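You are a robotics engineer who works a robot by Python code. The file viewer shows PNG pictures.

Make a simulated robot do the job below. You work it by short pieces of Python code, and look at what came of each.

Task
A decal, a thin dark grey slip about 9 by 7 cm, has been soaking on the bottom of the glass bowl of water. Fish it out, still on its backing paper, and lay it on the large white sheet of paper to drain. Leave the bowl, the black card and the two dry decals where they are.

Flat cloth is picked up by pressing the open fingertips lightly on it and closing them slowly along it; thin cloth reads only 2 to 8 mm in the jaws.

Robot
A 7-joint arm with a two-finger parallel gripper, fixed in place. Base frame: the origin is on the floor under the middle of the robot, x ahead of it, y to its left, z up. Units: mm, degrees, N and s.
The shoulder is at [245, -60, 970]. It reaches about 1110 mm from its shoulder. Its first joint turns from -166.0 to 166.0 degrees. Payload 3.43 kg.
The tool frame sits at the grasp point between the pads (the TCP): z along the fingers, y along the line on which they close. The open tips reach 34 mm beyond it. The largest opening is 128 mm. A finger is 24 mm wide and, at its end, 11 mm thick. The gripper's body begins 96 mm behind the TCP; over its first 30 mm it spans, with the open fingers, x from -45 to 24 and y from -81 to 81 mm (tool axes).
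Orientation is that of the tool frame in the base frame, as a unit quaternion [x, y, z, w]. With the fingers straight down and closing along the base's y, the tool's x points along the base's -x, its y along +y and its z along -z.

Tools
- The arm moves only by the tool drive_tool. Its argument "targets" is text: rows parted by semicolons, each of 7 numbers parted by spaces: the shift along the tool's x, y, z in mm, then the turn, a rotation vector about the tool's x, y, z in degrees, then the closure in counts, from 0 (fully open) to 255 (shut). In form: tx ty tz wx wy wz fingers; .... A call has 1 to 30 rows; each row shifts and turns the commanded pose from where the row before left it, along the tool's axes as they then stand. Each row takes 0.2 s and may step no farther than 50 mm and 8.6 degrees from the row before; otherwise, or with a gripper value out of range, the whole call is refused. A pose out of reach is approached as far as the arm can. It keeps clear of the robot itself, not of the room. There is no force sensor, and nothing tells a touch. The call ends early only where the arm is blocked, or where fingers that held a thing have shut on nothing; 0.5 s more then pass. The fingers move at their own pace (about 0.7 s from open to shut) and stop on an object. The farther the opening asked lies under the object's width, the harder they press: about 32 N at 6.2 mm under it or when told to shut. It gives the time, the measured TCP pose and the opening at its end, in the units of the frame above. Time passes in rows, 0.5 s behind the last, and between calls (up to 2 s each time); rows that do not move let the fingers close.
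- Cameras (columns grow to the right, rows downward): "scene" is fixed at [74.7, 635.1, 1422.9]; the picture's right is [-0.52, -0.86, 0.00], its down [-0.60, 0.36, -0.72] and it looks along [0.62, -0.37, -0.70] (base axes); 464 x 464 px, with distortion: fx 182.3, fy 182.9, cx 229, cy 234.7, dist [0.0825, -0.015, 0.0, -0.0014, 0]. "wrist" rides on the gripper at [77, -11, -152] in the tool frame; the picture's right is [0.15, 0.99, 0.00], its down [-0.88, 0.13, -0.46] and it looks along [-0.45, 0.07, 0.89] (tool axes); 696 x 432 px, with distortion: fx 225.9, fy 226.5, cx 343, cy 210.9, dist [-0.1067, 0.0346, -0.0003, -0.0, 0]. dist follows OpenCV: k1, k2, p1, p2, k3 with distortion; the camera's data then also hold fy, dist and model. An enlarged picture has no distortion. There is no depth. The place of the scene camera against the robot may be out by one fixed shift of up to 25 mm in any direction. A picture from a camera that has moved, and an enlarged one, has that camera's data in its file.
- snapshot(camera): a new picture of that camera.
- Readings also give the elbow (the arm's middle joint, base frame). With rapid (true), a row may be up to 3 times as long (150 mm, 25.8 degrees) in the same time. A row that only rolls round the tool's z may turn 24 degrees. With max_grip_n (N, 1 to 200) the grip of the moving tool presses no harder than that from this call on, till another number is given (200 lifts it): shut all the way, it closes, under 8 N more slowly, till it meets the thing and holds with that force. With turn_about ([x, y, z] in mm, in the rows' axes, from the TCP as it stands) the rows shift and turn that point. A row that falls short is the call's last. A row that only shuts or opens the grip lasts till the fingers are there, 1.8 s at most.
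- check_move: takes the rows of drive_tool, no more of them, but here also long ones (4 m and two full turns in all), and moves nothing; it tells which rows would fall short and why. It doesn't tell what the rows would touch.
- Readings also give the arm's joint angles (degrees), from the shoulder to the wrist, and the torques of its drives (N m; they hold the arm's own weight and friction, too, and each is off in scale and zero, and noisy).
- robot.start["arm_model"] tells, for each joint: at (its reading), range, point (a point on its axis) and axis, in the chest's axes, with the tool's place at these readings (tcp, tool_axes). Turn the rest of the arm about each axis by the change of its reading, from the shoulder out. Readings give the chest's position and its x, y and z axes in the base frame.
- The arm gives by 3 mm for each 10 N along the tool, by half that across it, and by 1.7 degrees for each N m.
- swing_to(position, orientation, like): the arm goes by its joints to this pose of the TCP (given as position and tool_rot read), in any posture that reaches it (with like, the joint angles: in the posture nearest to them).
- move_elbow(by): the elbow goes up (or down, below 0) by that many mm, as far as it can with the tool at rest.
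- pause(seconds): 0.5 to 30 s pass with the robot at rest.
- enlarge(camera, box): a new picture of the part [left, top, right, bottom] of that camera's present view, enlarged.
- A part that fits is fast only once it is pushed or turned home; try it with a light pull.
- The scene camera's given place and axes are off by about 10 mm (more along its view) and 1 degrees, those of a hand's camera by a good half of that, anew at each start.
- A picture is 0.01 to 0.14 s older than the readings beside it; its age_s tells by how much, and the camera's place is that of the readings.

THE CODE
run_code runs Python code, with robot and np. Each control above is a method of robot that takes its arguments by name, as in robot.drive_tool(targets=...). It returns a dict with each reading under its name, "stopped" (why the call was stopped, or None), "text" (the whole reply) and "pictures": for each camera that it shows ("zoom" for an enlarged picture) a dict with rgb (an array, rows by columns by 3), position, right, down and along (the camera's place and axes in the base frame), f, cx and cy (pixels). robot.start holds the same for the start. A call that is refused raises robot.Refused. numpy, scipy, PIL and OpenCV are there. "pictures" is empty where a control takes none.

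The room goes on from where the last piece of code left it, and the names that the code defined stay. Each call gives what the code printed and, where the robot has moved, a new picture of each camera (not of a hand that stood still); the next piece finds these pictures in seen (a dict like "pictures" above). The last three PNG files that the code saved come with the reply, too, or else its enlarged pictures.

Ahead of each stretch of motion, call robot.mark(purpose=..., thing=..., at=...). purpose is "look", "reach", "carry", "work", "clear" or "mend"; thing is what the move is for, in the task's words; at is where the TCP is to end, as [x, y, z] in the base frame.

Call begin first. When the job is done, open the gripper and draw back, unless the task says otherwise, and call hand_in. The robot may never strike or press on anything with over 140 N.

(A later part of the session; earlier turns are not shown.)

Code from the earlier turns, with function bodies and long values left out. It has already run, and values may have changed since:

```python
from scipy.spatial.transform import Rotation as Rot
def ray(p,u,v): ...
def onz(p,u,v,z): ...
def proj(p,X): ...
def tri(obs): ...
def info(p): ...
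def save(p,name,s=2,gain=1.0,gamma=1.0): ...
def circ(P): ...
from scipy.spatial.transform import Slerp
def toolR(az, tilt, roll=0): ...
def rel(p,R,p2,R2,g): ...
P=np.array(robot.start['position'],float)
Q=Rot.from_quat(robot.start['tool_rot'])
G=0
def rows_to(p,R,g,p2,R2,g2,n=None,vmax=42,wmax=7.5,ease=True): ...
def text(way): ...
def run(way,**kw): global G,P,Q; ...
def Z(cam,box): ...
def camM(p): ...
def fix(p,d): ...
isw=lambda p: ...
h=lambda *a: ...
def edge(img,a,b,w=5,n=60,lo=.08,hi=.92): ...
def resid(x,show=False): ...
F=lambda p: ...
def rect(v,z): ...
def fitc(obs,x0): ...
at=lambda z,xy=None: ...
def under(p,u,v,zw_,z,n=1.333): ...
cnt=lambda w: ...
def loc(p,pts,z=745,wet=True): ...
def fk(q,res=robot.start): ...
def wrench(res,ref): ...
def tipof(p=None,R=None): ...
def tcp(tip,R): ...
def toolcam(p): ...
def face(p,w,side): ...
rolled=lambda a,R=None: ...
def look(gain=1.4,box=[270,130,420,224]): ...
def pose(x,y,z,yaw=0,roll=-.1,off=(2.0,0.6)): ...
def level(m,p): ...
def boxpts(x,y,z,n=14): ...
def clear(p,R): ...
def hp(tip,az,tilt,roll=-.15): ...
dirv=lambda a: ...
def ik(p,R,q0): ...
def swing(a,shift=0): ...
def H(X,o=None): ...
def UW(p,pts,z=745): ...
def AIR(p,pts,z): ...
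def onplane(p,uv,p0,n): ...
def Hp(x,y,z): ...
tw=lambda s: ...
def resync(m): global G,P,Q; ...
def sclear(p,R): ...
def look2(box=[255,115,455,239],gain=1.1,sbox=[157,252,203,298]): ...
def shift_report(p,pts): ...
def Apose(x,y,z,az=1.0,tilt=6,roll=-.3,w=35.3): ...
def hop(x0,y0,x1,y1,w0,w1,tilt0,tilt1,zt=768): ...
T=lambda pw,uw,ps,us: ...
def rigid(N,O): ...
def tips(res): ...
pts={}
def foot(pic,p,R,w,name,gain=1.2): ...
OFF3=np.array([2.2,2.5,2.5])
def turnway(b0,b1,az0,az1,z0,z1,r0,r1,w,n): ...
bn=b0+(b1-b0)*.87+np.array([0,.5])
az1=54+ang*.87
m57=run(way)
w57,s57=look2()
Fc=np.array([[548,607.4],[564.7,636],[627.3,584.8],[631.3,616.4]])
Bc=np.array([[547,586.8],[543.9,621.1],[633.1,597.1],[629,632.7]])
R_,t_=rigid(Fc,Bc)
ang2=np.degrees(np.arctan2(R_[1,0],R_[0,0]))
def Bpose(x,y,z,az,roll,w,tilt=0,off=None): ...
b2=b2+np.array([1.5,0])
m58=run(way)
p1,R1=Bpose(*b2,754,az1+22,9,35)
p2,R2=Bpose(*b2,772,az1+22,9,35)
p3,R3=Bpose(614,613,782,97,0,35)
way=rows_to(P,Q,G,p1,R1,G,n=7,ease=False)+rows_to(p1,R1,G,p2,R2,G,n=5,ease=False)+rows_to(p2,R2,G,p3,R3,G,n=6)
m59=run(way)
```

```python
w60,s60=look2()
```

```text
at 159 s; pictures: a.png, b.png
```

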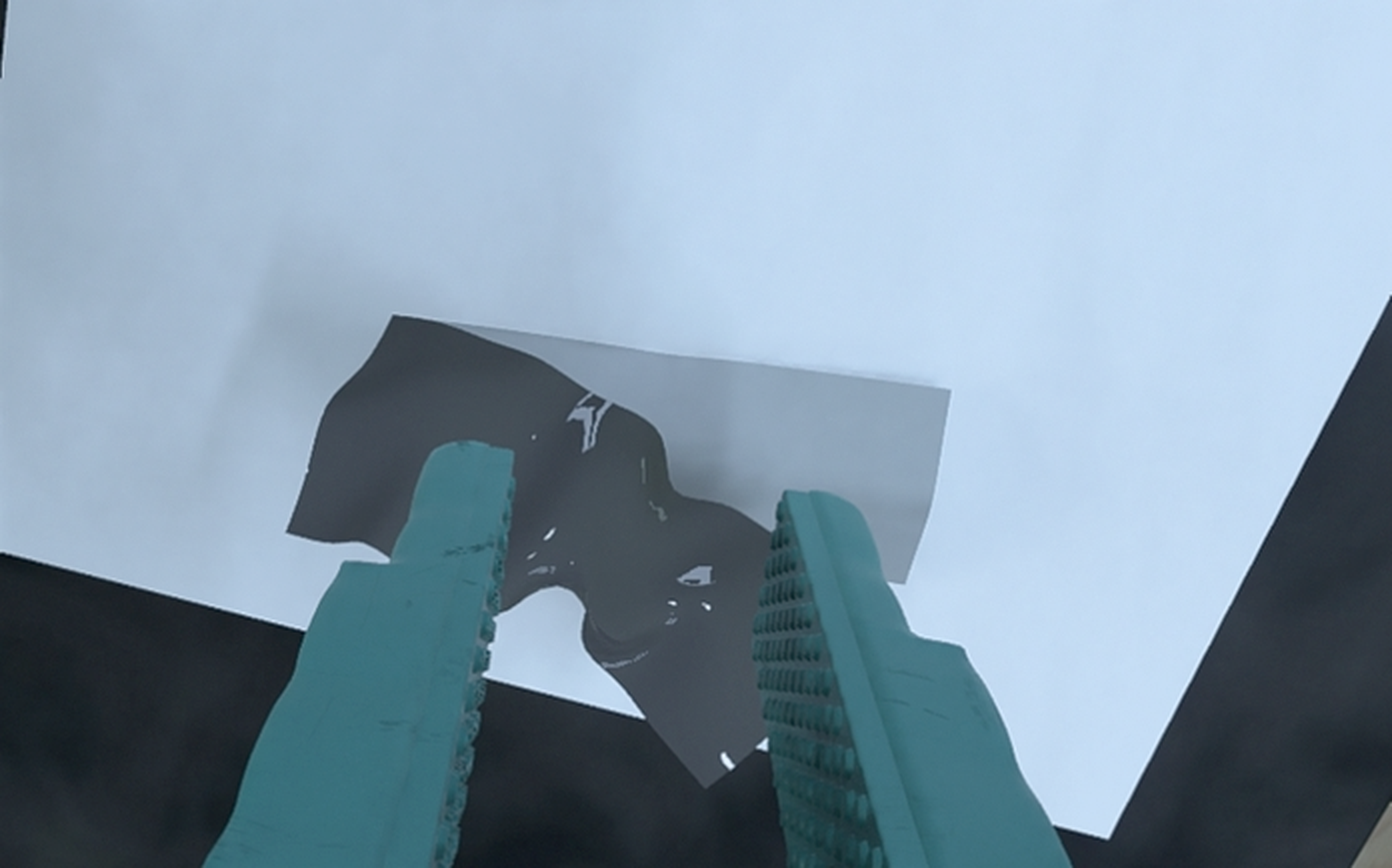

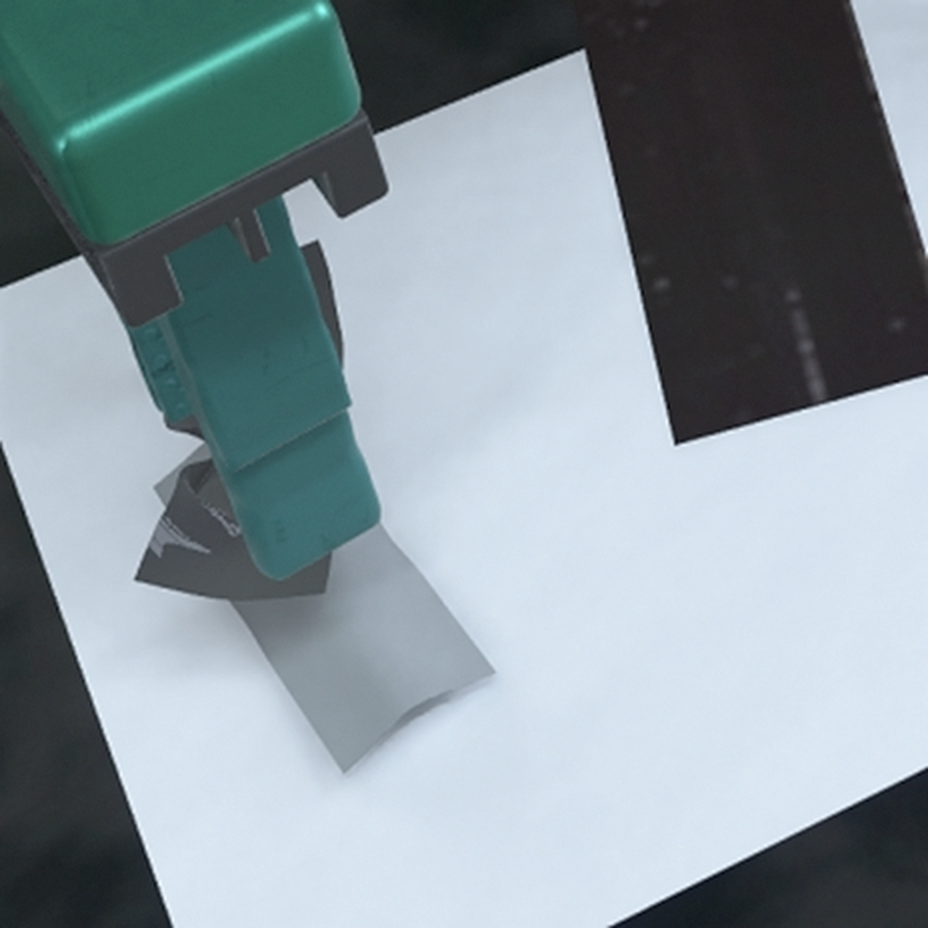

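```python
az2=az1+22
b3=b2+np.array([1,-.5])
p1,R1=Bpose(*b3,762,az2,9,35)
p2,R2=Bpose(*b3,741,az2,9,35)
way=rows_to(P,Q,G,p1,R1,G,n=7)+rows_to(p1,R1,G,p2,R2,G,n=7)+[(p2,R2,G)]
for w in np.linspace(35,63,9)[1:]:
    p,R=Bpose(*b3,741,az2,9,w);way.append((p,R,cnt(w)))
robot.mark(purpose='mend',thing='decal',at=list(map(float,way[-1][0])))
m61=run(way);tips(m61)
w61,s61=look2()
```

```text
clock: 163.5
position: [579.0, 596.1, 781.0]
tool_rot: [0.876, -0.477, -0.035, 0.063]
gripper_width: 62.8
joint angles: [-64.1, 54.5, -7.9, 65.5, -23.5, 65.5, -42.8]
joint torques: [-0.87, -36.81, -0.85, -9.35, -0.18, 0.02, 0.24]
elbow: [422.6, 290.5, 1200.4]
joints allow a turn about the tool's z of: [300.0, -170.0]
chest position: [258.3, -0.6, 966.5]
chest axes: [[0.9999, 0.0, -0.0137], [0.0, 1.0, -0.0001], [0.0137, 0.0001, 0.9999]]
cmd [580.3 600.8 782.9] err [-1.3 -4.7 -1.9] rot err [ 0.74 -0.07  0.02]
A [544.2 573.7 752.7] B [605.5 613.3 742. ]
at 164 s; pictures: scene, wrist, a.png, b.png
```

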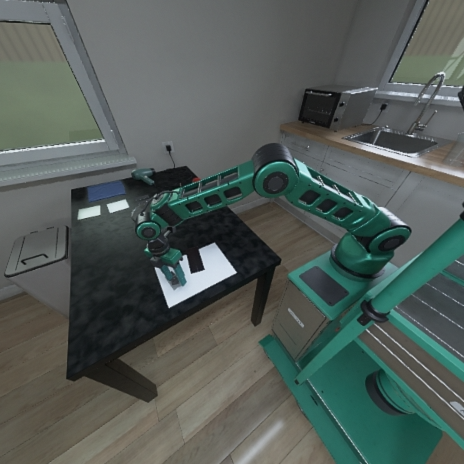

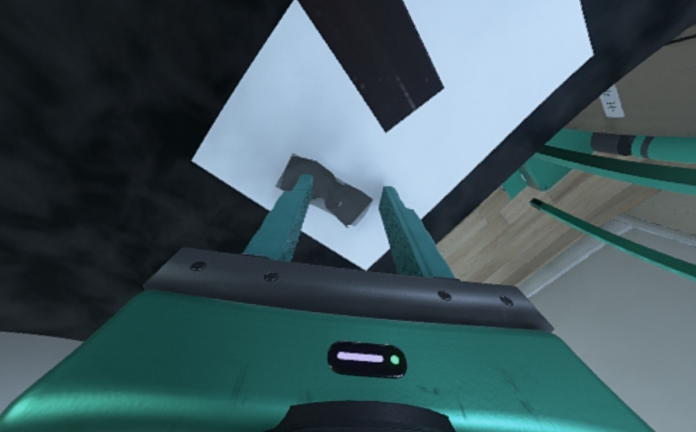

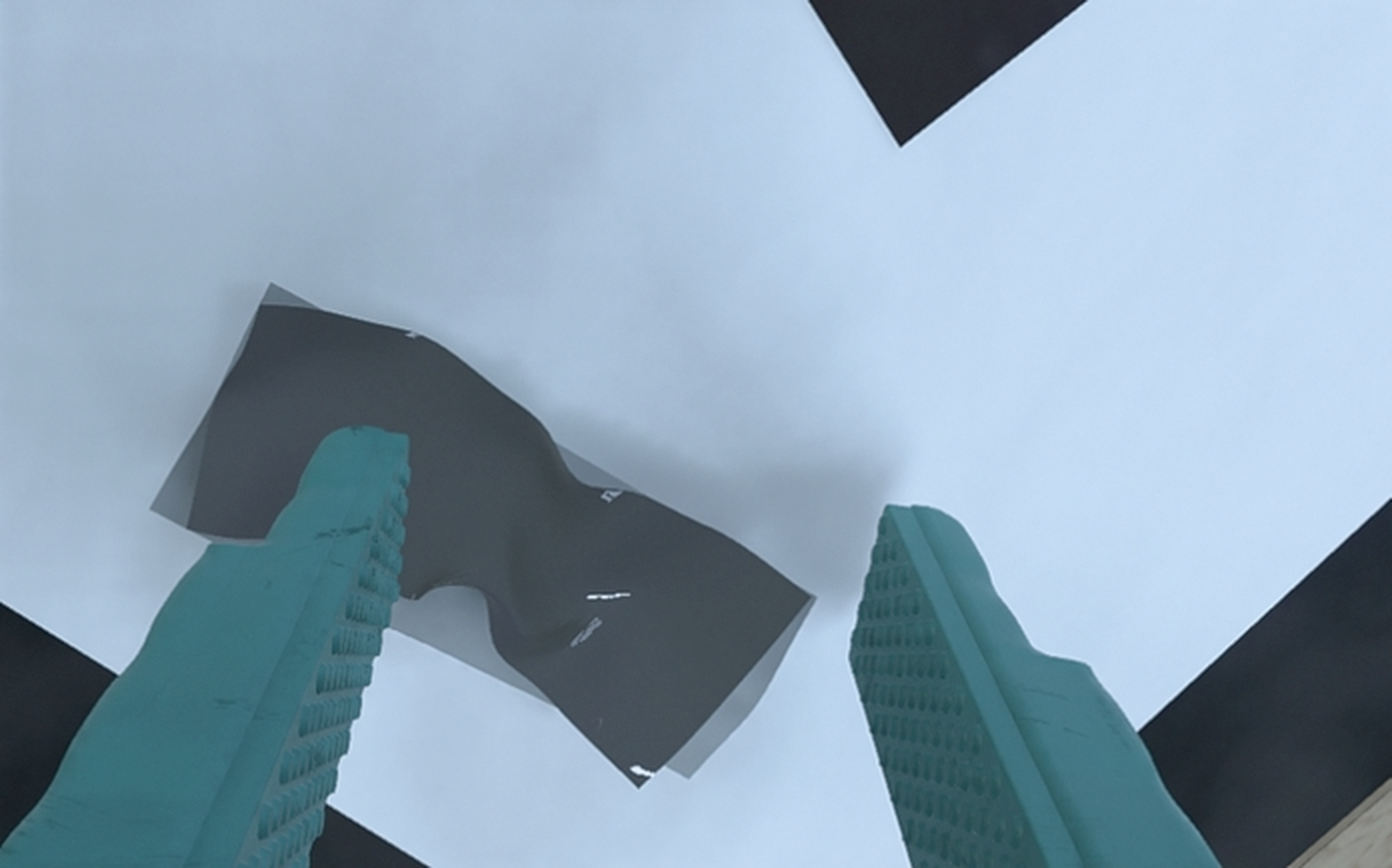

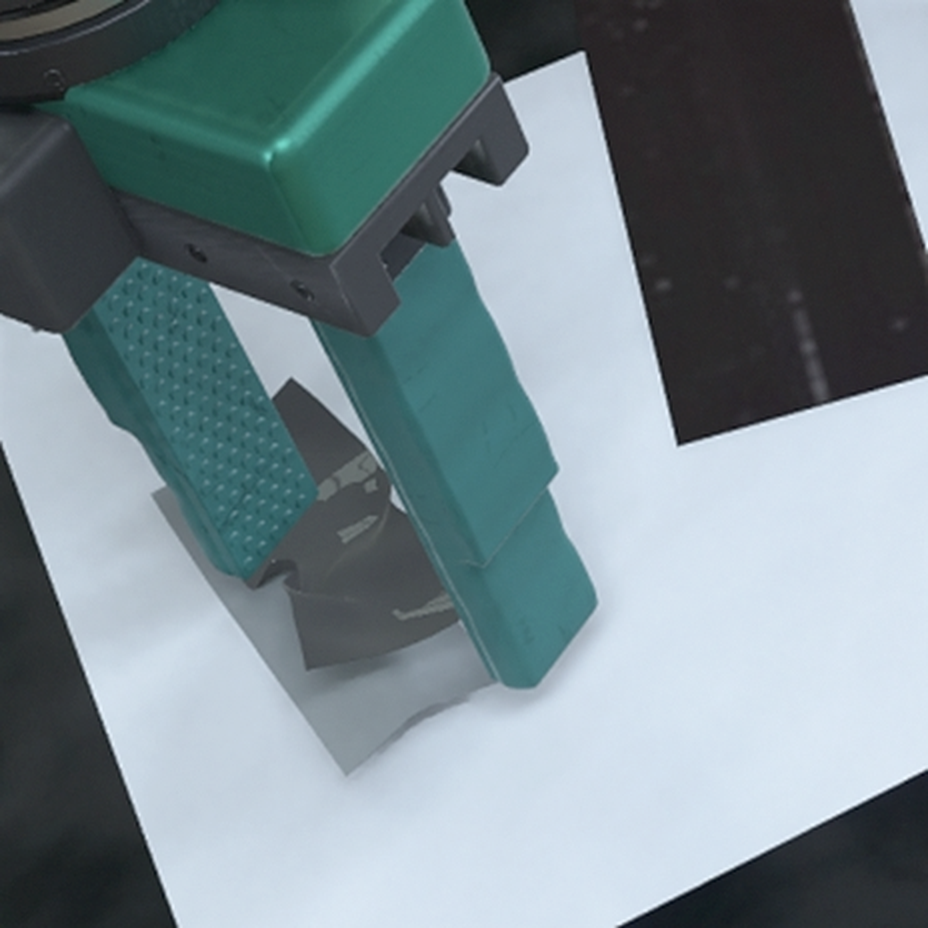

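```python
for n,uw,us in [('NR',(639,788),(307,670)),('FL',(260,304),(292,377)),('bNR',(689,779),(347,775)),('bFR',(149,509),(151,494)),('fold near',(497,650),(288,593))]:
    X,e=T(w61,uw,s61,us); pts[n]=X; print(n,X.round(1),np.round(e,1))
w=63
piv=np.array([9,-(w/2+6.5),30.5])
C=P+Q.apply(piv);print(C, np.array(m61['position'])+Rot.from_quat(m61['tool_rot']).apply(piv))
def Cpose(C,az,tilt,roll,piv):
    R=hp(np.zeros(3),az,tilt,roll)[1];return np.array(C)-R.apply(piv),R
way=[]
n=12
for i in range(1,n+1):
    t=i/n;s=t*t*(3-2*t)
    p,R=Cpose(C+np.array([0,0,1.0*s]),az2,25*s,9+(25-9)*s,piv);way.append((p,R,G))
print(robot.check_move(targets=text(way))['text'])
R=way[-1][1];print((R*Q.inv()).as_rotvec(degrees=True), way[-1][0], way[-1][0]+R.apply([0,0,-260]), way[-1][0]+R.apply([77,-11,-152]))
```

```text
NR [555.6 618.  760. ] [1. 1.]
FL [632.7 598.1 749.4] [1. 1.]
bNR [541.1 618.7 742.8] [1. 1.]
bFR [627.3 632.4 739.2] [1.2 1.2]
fold near [581.1 616.  750.9] [0.6 0.6]
[612.65011338 611.00795713 746.80047473] [611.76587618 606.59977552 745.34327452]
every row is in reach
[11.59071627 26.24510846 -7.33279116] [597.46005739 595.54867352 792.35967971] [ 740.75142075  557.355859   1005.92206897] [715.94816008 512.56552717 883.07002611]
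at 164 s; pictures: scene, wrist
```

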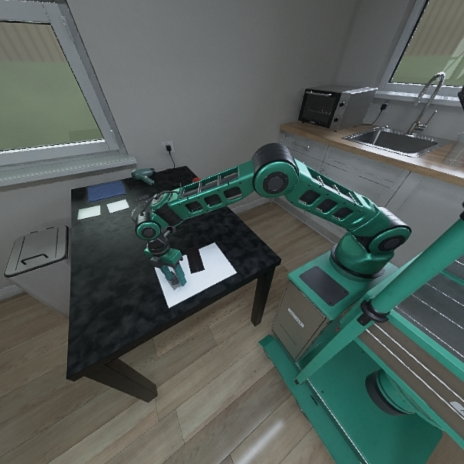

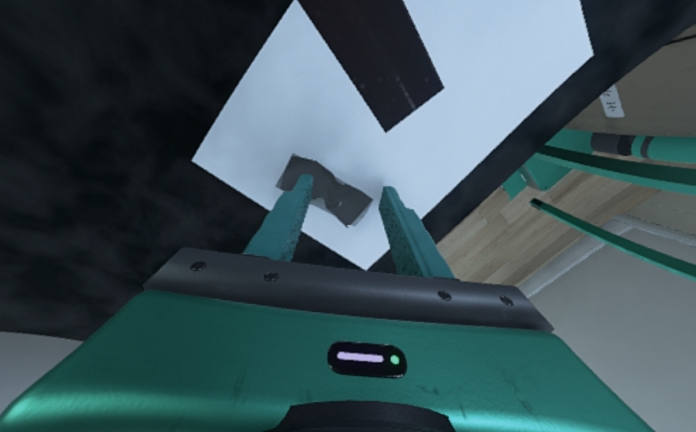

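```python
Q61=Q;C61=C.copy()
rv=np.array([13,26,0.])
way=[]
for i in range(1,n+1):
    t=i/n;s=t*t*(3-2*t)
    R=Rot.from_rotvec(rv*s,degrees=True)*Q61
    way.append((C61+np.array([0,0,1.0*s])-R.apply(piv),R,G))
robot.mark(purpose='mend',thing='decal',at=list(map(float,way[-1][0])))
m62=run(way);tips(m62)
print(np.array(m62['position'])+Rot.from_quat(m62['tool_rot']).apply(piv))
w62,s62=look2()
```

```text
clock: 166.6
position: [596.0, 587.8, 791.1]
tool_rot: [0.849, -0.44, -0.284, 0.071]
gripper_width: 63.2
joint angles: [-39.3, 63.2, 21.5, 58.5, -36.1, 71.4, -40.2]
joint torques: [-0.37, -38.48, 4.77, -8.87, -0.93, -0.29, 0.24]
elbow: [565.4, 223.4, 1140.3]
joints allow a turn about the tool's z of: [310.0, -180.0]
chest position: [258.3, -0.6, 966.5]
chest axes: [[0.9999, 0.0, -0.0137], [0.0, 1.0, -0.0001], [0.0137, 0.0001, 0.9999]]
cmd [598.7 591.6 791.2] err [-2.7 -3.8 -0.1] rot err [ 0.51  0.09 -0.38]
A [551.3 569.8 776.7] B [603.7 614.6 749.2]
[610.30725189 607.56358017 747.97282246]
at 167 s; pictures: scene, wrist, a.png, b.png
```

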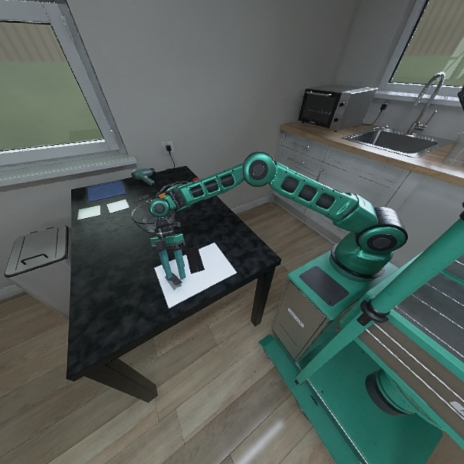

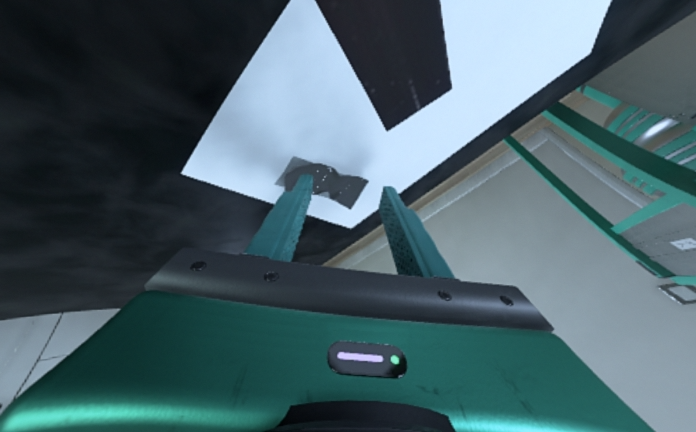

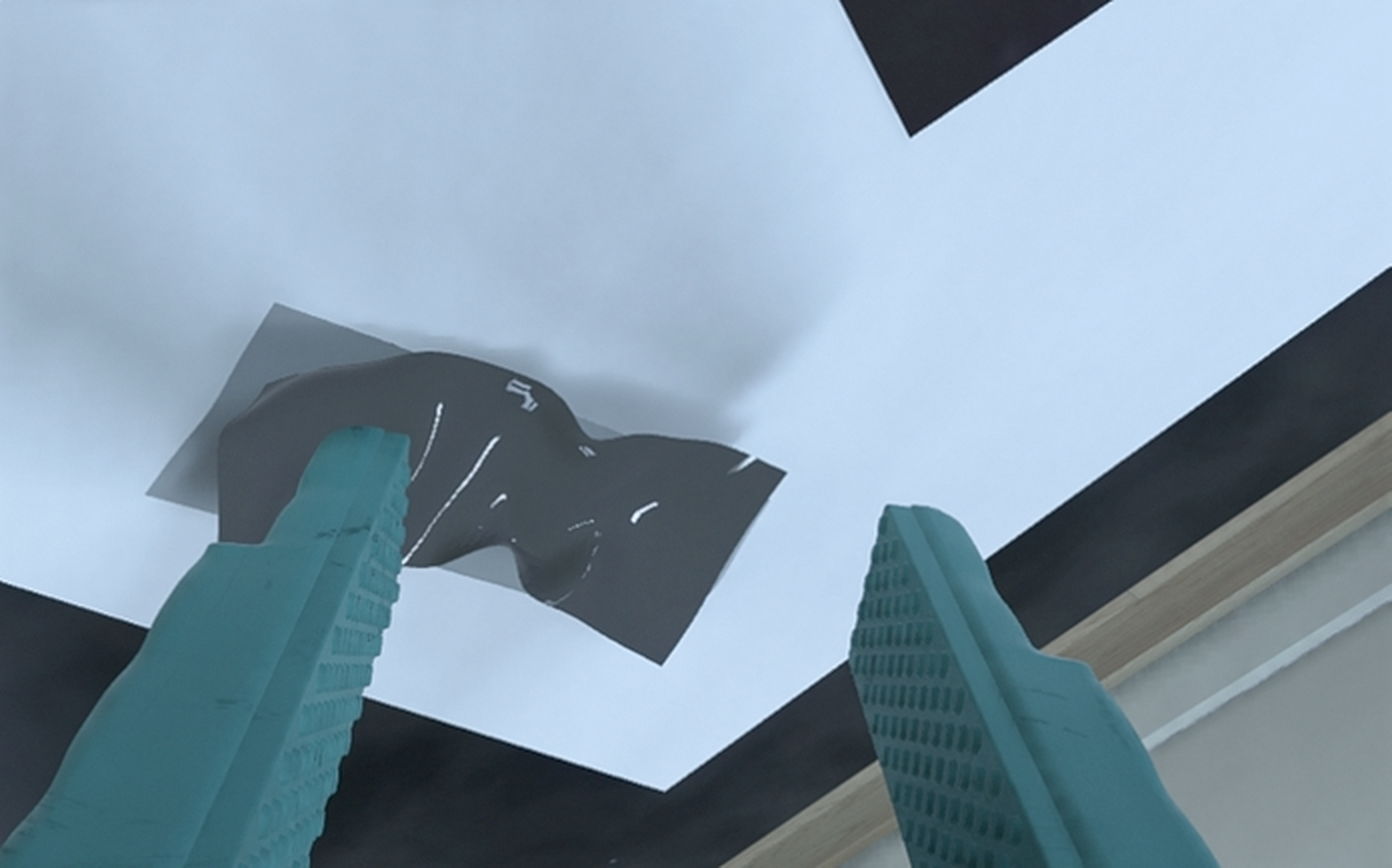

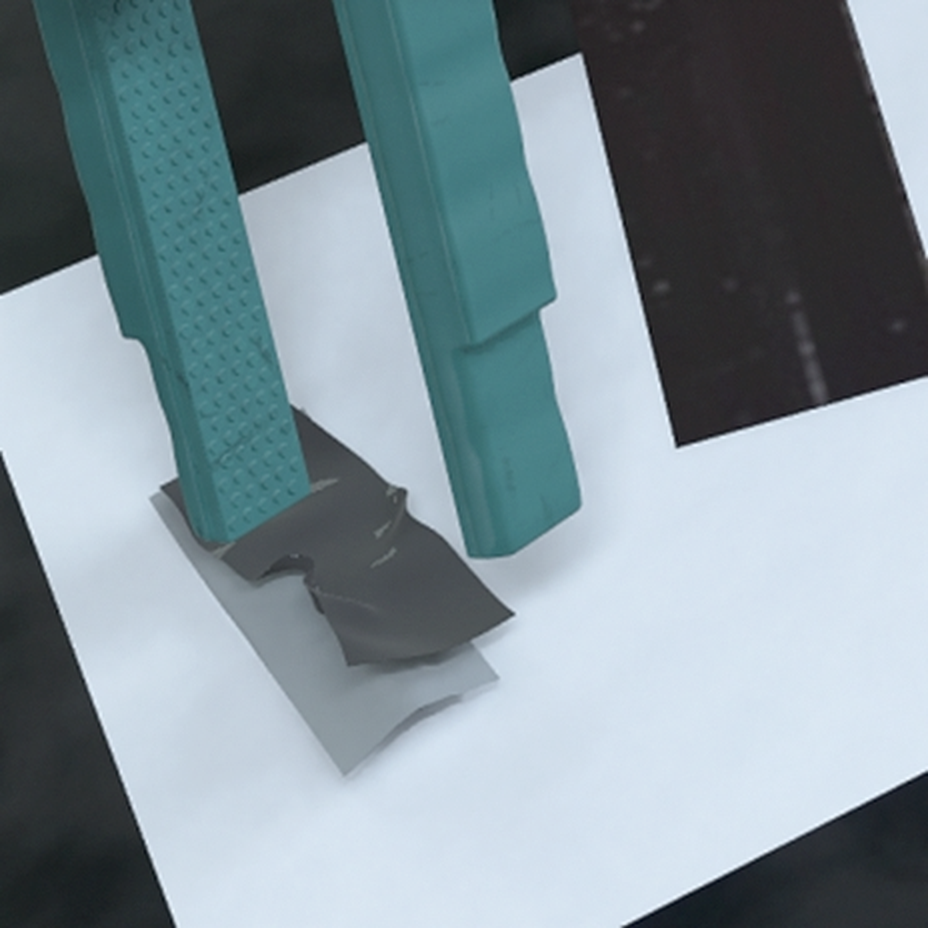

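```python
for n_,uw,us in [('NR',(662,665),(349,665)),('NL',(787,472),(516,614)),('bFR',(145,494),(149,497)),('fold near',(530,590),(312,587))]:
    X,e=T(w62,uw,s62,us); pts[n_]=X; print(n_,X.round(1),np.round(e,1))
print(AIR(s62,[(499,679),(344,776)],741).round(1),AIR(w62,[(275,302)],740).round(1),AIR(s62,[(160,486),(291,404)],750).round(1))
a=Z('scene',[165,274,178,287]); save(a,'b.png',2,1.5,.8)
a=Z('wrist',[295,170,350,210]); save(a,'a.png',2,1.7,.8)
```

```text
NR [551.6 610.4 760.9] [1.3 1.3]
NL [553.9 577.5 748.9] [1.3 1.3]
bFR [625.7 632.8 740.1] [1.5 1.5]
fold near [577.3 611.3 754.3] [0.8 0.8]
[[547.3 586.5 741. ]
 [542.7 620.2 741. ]] [[630.5 596.5 740. ]] [[620.5 631.1 750. ]
 [626.2 601.4 750. ]]
at 167 s; pictures: b.png, a.png
```

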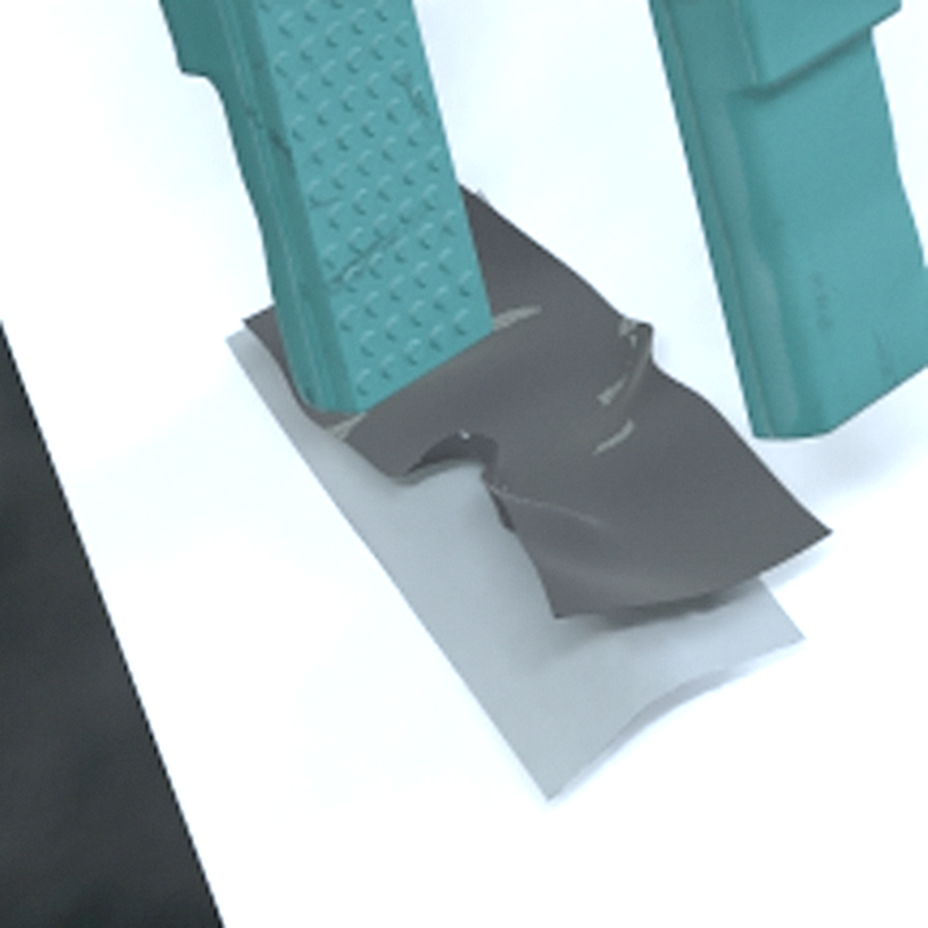

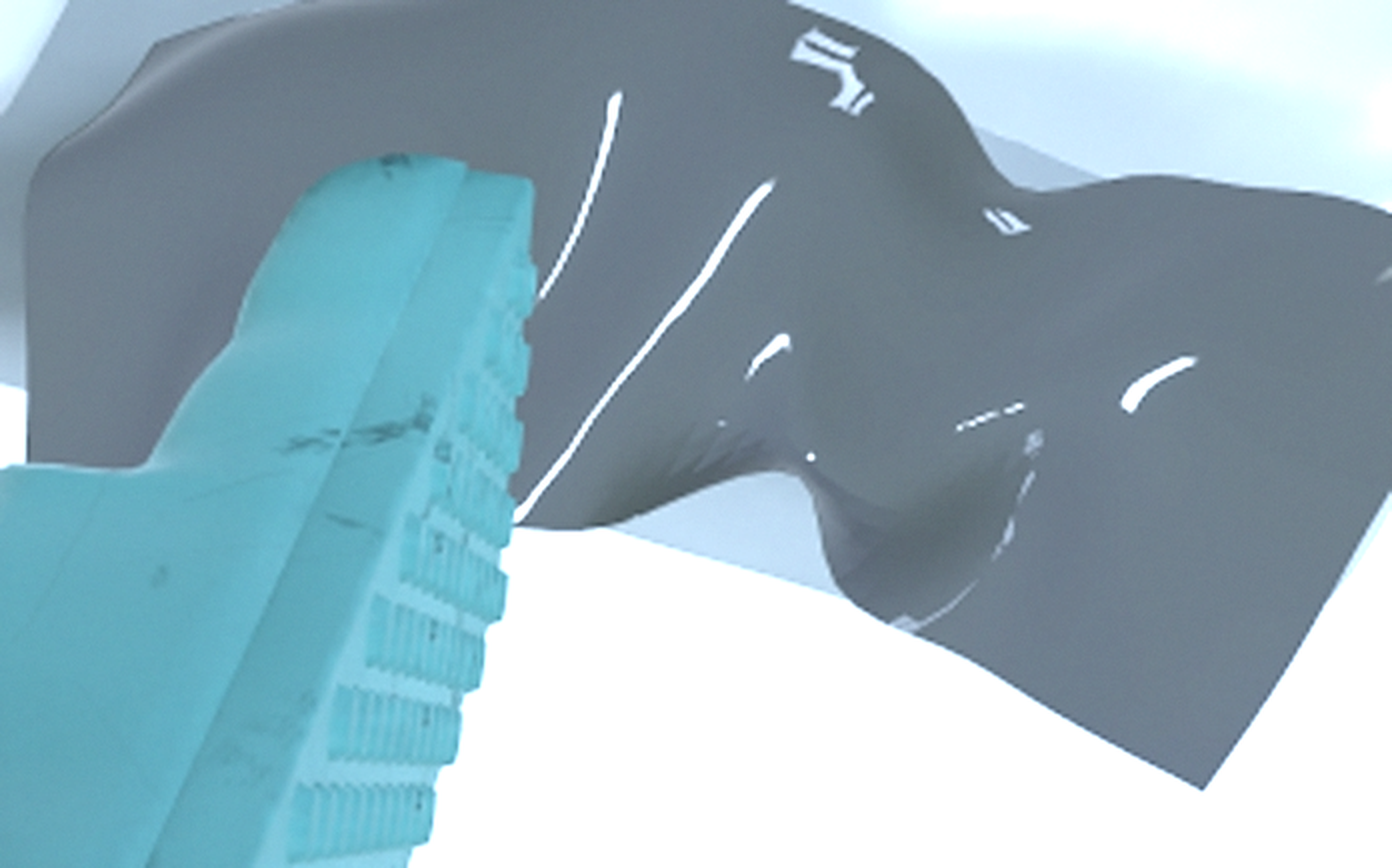

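```python
def RR(az,tilt,roll):
    R0=hp(np.zeros(3),az,0,0)[1]
    at=(hp(np.zeros(3),az,1,0)[1]*R0.inv()).as_rotvec(degrees=True)
    return Rot.from_rotvec(at*tilt+dirv(az)*roll,degrees=True)*R0
R0=hp(np.zeros(3),az2,0,0)[1];rv0=(Q*R0.inv()).as_rotvec(degrees=True)
at=(hp(np.zeros(3),az2,1,0)[1]*R0.inv()).as_rotvec(degrees=True)
print('now tilt,roll,twist',rv0@at,rv0@dirv(az2),rv0[2])
Be=lambda w:np.array([0,-(w/2+6.5),30.5])
Af=lambda w:np.array([-9,(w/2+6.5),30.5])
E0=P+Q.apply(Be(63));print(E0)
def low(p,R,w):
    return [round(min((p+R.apply([x,s*(w/2+y),30.5]))[2]-3.5 for x in(-9,9) for y in (1,6.5)),1) for s in (1,-1)]
Ra=RR(az2,-25,12);Ea=np.array([E0[0]+1,E0[1],758.])
Rb=RR(az2,-25,-10);Eb=np.array([E0[0],E0[1]-1,772.])
way=[];sl=Slerp([0,1,2],Rot.concatenate([Q,Ra,Rb]))
for t in np.linspace(0,1,12)[1:]:
    s=t*t*(3-2*t);w=63+(30-63)*t;R=sl(s);way.append((E0+(Ea-E0)*s-R.apply(Be(w)),R,cnt(w)));print(low(*way[-1][:2],w),end='')
print(robot.check_move(targets=text(way))['text'], way[-1][0]+Ra.apply(Af(30)))
robot.mark(purpose='mend',thing='decal',at=list(map(float,way[-1][0])))
m63=run(way);tips(m63)
w63,s63=look2()
```

```text
now tilt,roll,twist 25.067913370911928 23.629091652648047 1.9728875688224452
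[608.63624861 618.12882865 751.56638477]
[np.float64(770.2), np.float64(744.6)][np.float64(769.5), np.float64(745.5)][np.float64(769.0), np.float64(746.8)][np.float64(768.6), np.float64(748.4)][np.float64(768.2), np.float64(750.3)][np.float64(766.8), np.float64(751.2)][np.float64(764.4), np.float64(751.0)][np.float64(762.3), np.float64(750.9)][np.float64(760.5), np.float64(750.8)][np.float64(759.1), np.float64(750.7)][np.float64(758.3), np.float64(750.7)]every row is in reach [568.48896012 603.53233372 762.88292798]
clock: 169.5
position: [586.3, 616.9, 786.4]
tool_rot: [0.853, -0.465, 0.141, 0.192]
gripper_width: 29.9
joint angles: [-68.6, 75.2, -10.9, 24.4, -20.7, 104.5, -37.8]
joint torques: [-0.36, -41.71, -0.82, -11.15, 0.01, 0.52, 0.16]
elbow: [415.4, 356.5, 1047.9]
joints allow a turn about the tool's z of: [60.0, -140.0]
chest position: [258.3, -0.6, 966.5]
chest axes: [[0.9999, 0.0, -0.0137], [0.0, 1.0, -0.0001], [0.0137, 0.0001, 0.9999]]
cmd [589.7 621.6 789.3] err [-3.4 -4.7 -2.9] rot err [ 0.26 -0.07  0.13]
A [571.1 591.2 760.3] B [605.7 611.4 752.2]
at 170 s; pictures: scene, wrist, a.png, b.png
```

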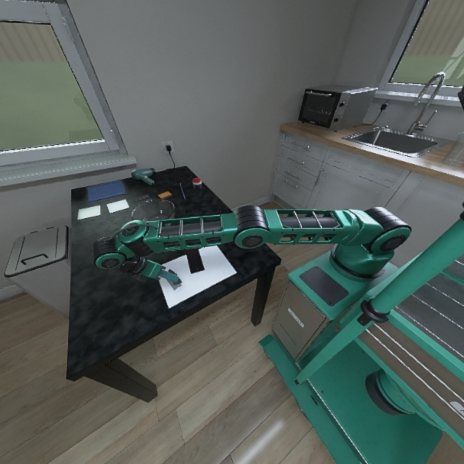

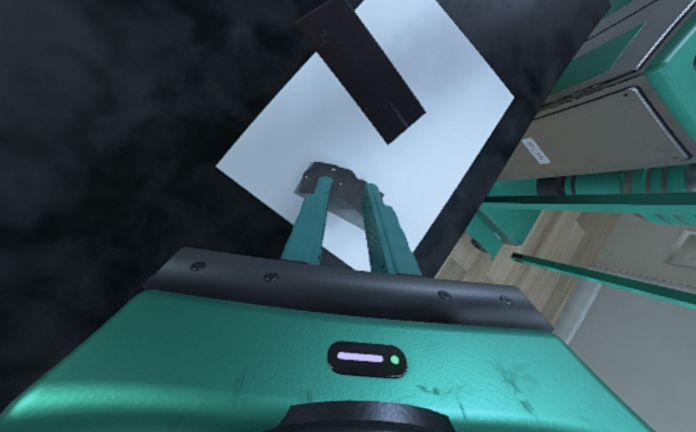

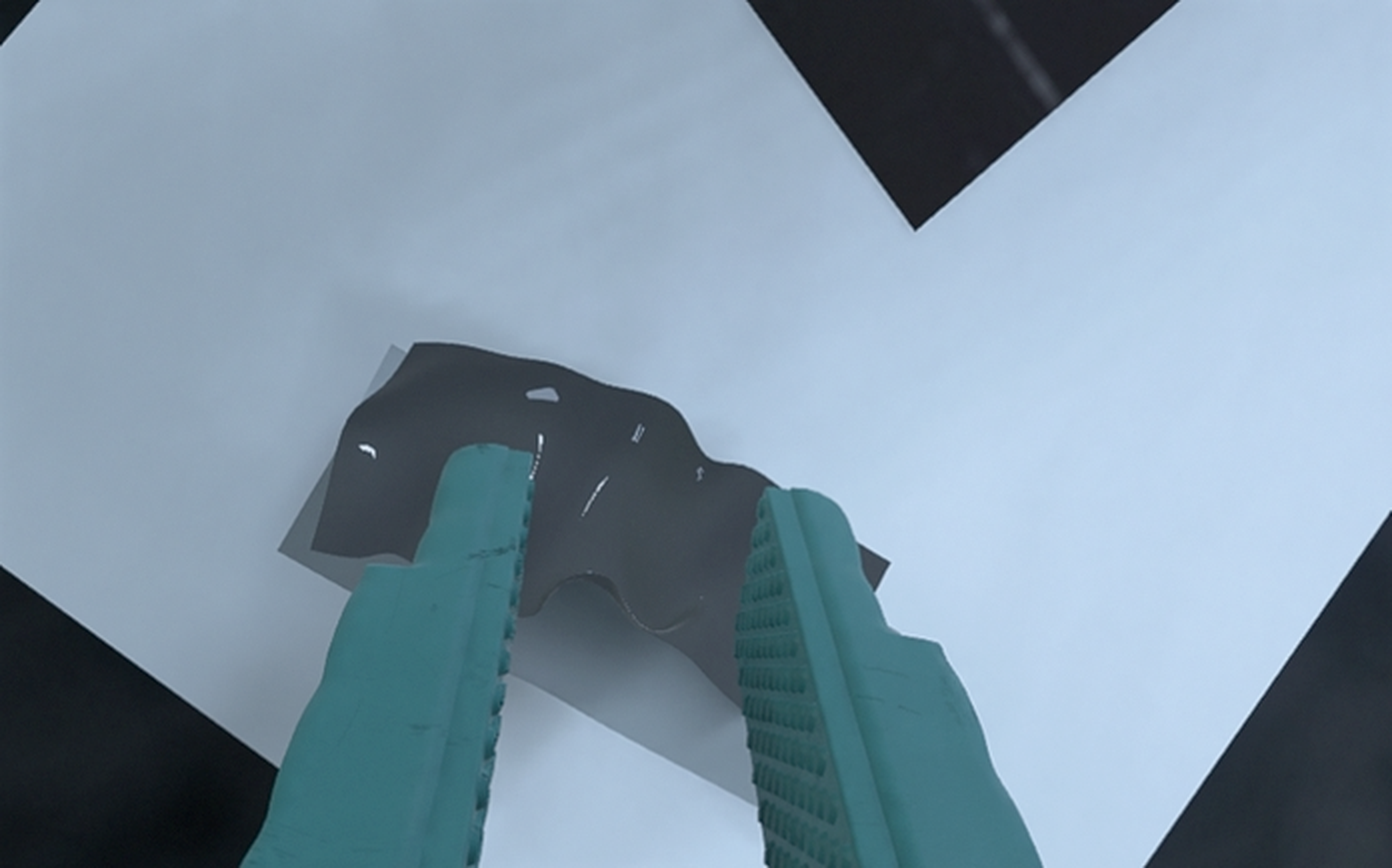

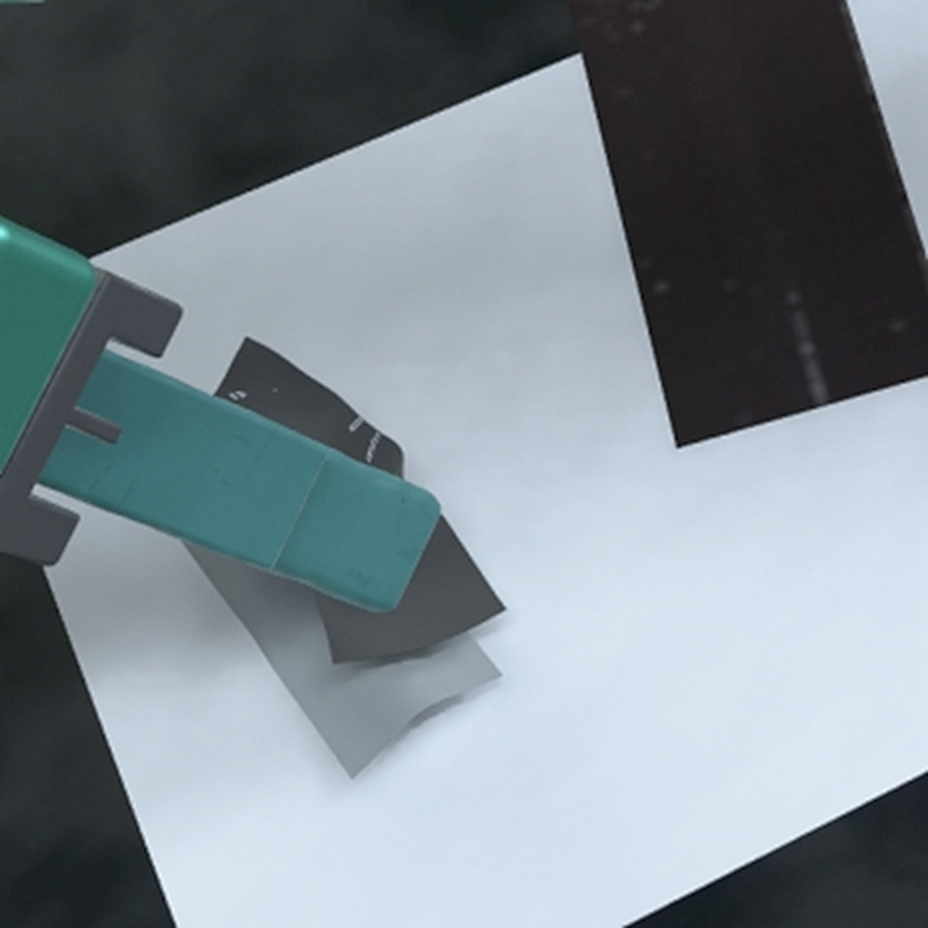

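```python
for n_,uw,us in [('NL',(891,562),(507,609)),('FL',(414,343),(245,337))]:
    X,e=T(w63,uw,s63,us); pts[n_]=X; print(n_,X.round(1),np.round(e,1))
print(AIR(s63,[(502,675),(353,779)],741).round(1),AIR(w63,[(391,344),(277,550)],740).round(1))
az3=az2-5
Rb=RR(az3,-25,-12)
E1=P+Q.apply(Be(30))+np.array([-1,0,0])
pb=E1-Rb.apply(Be(30)); pb[2]+= (741.5+2.5+3.5)-(pb+Rb.apply(Af(30)))[2]
print(pb+Rb.apply(Af(30)),pb+Rb.apply(Be(30)),low(pb,Rb,30))
way=rows_to(P,Q,G,pb,Rb,G,n=10)
print(robot.check_move(targets=text(way))['text'])
robot.mark(purpose='mend',thing='decal',at=list(map(float,way[-1][0])))
m64=run(way);tips(m64)
print(np.array(m64['position'])+Rot.from_quat(m64['tool_rot']).apply(Af(30)))
w64,s64=look2()
```

```text
NL [555.9 578.7 750.2] [1.3 1.3]
FL [628.9 603.7 773.7] [1.4 1.4]
[[547.9 585.6 741. ]
 [541.2 618.9 741. ]] [[631.6 597.6 740. ]
 [626.4 630.3 740. ]]
[568.8887293  604.14547625 747.5       ] [608.63624861 618.12882865 759.93384753] [np.float64(744.0), np.float64(751.6)]
every row is in reach
clock: 172.0
position: [575.3, 613.1, 781.6]
tool_rot: [0.83, -0.502, 0.241, 0.021]
gripper_width: 29.9
joint angles: [-90.5, 64.1, -45.2, 60.8, -30.0, 66.7, -25.5]
joint torques: [0.05, -37.18, -7.17, -7.87, 0.55, 0.34, 0.21]
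elbow: [271.1, 364.3, 1142.5]
joints allow a turn about the tool's z of: [290.0, -190.0]
chest position: [258.2, -0.6, 966.5]
chest axes: [[0.9999, 0.0, -0.0136], [0.0, 1.0, -0.0001], [0.0136, 0.0001, 0.9999]]
cmd [579.1 615.9 782.6] err [-3.8 -2.8 -1. ] rot err [0.26 0.18 0.26]
A [570.9 593.6 747.3] B [605.5 613.8 755.8]
[565.30572429 601.42642537 746.42412605]
at 172 s; pictures: scene, wrist, a.png, b.png
```

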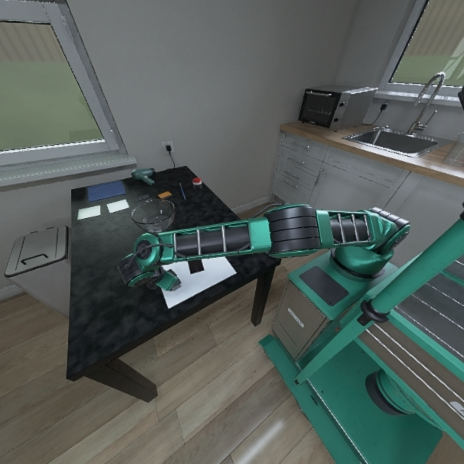

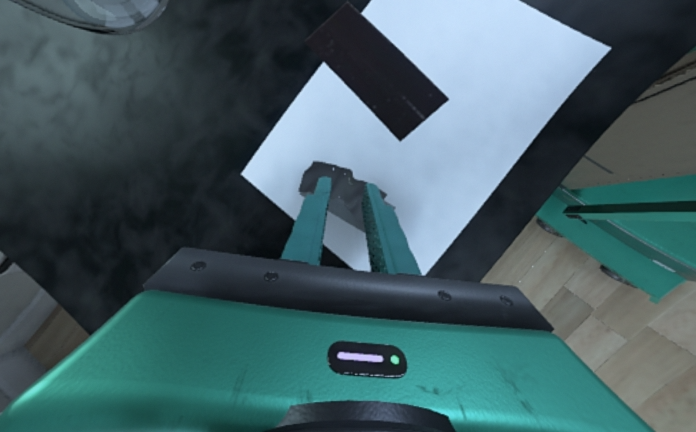

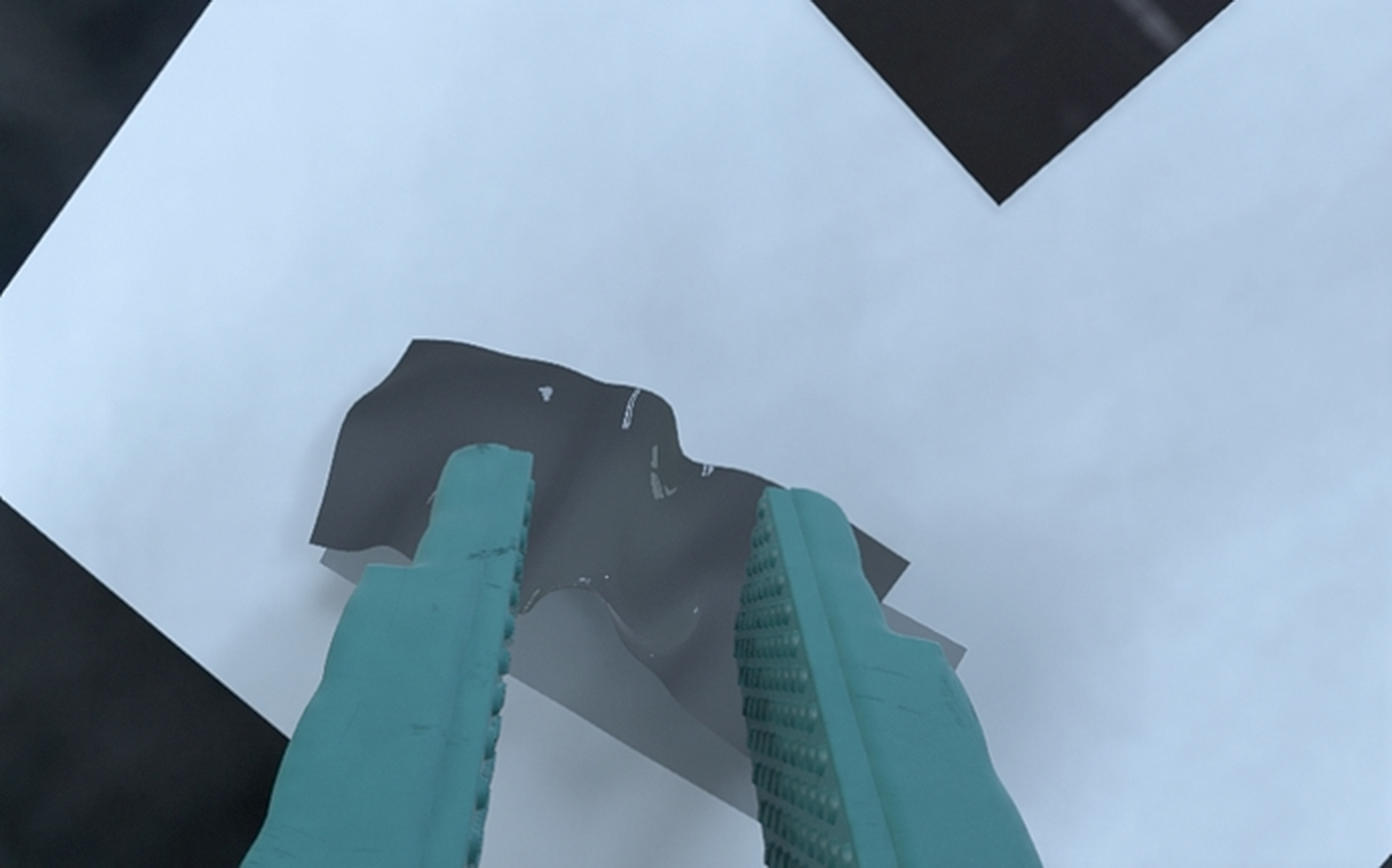

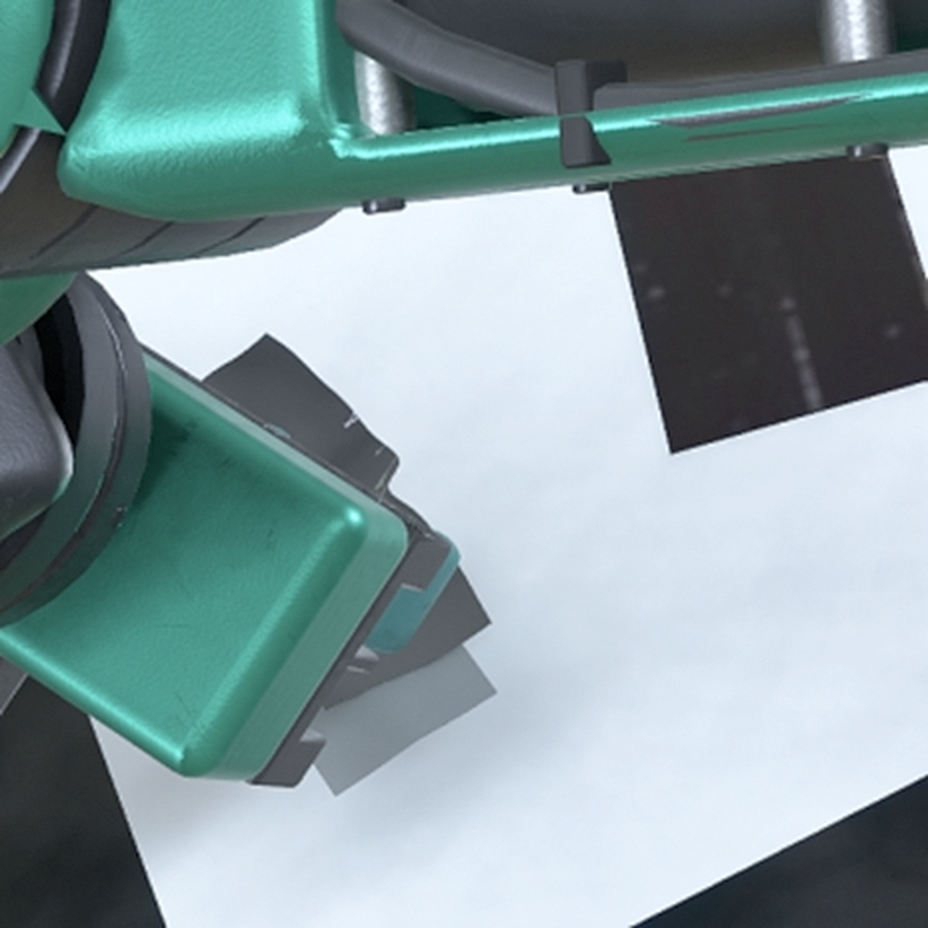

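```python
CA=P+Q.apply(Af(30))
way=[]
for w in np.linspace(30,75.5,14)[1:]:
    way.append((CA-Rb.apply(Af(w)),Rb,cnt(w)))
way+=[way[-1]]*3
robot.mark(purpose='mend',thing='decal',at=list(map(float,way[-1][0])))
m65=run(way);tips(m65)
print(np.array(m65['position'])+Rot.from_quat(m65['tool_rot']).apply(Af(m65['gripper_width'])))
w65,s65=look2()
```

```text
clock: 175.3
position: [596.1, 623.2, 786.8]
tool_rot: [0.831, -0.501, 0.24, 0.017]
gripper_width: 75.5
joint angles: [-87.2, 65.1, -43.4, 55.9, -30.0, 68.8, -26.0]
joint torques: [-0.38, -38.16, -6.98, -8.18, 0.6, 0.17, 0.21]
elbow: [292.4, 365.6, 1137.4]
joints allow a turn about the tool's z of: [300.0, -200.0]
chest position: [258.2, -0.6, 966.5]
chest axes: [[0.9999, 0.0, -0.0137], [0.0, 1.0, -0.0001], [0.0137, 0.0001, 0.9999]]
cmd [598.3 627.2 787.2] err [-2.2 -4.  -0.4] rot err [ 0.61 -0.17  0.21]
A [572.7 592.6 747.6] B [645.5 635.6 765.9]
[567.08375858 600.42508582 746.69172756]
at 175 s; pictures: scene, wrist, a.png, b.png
```

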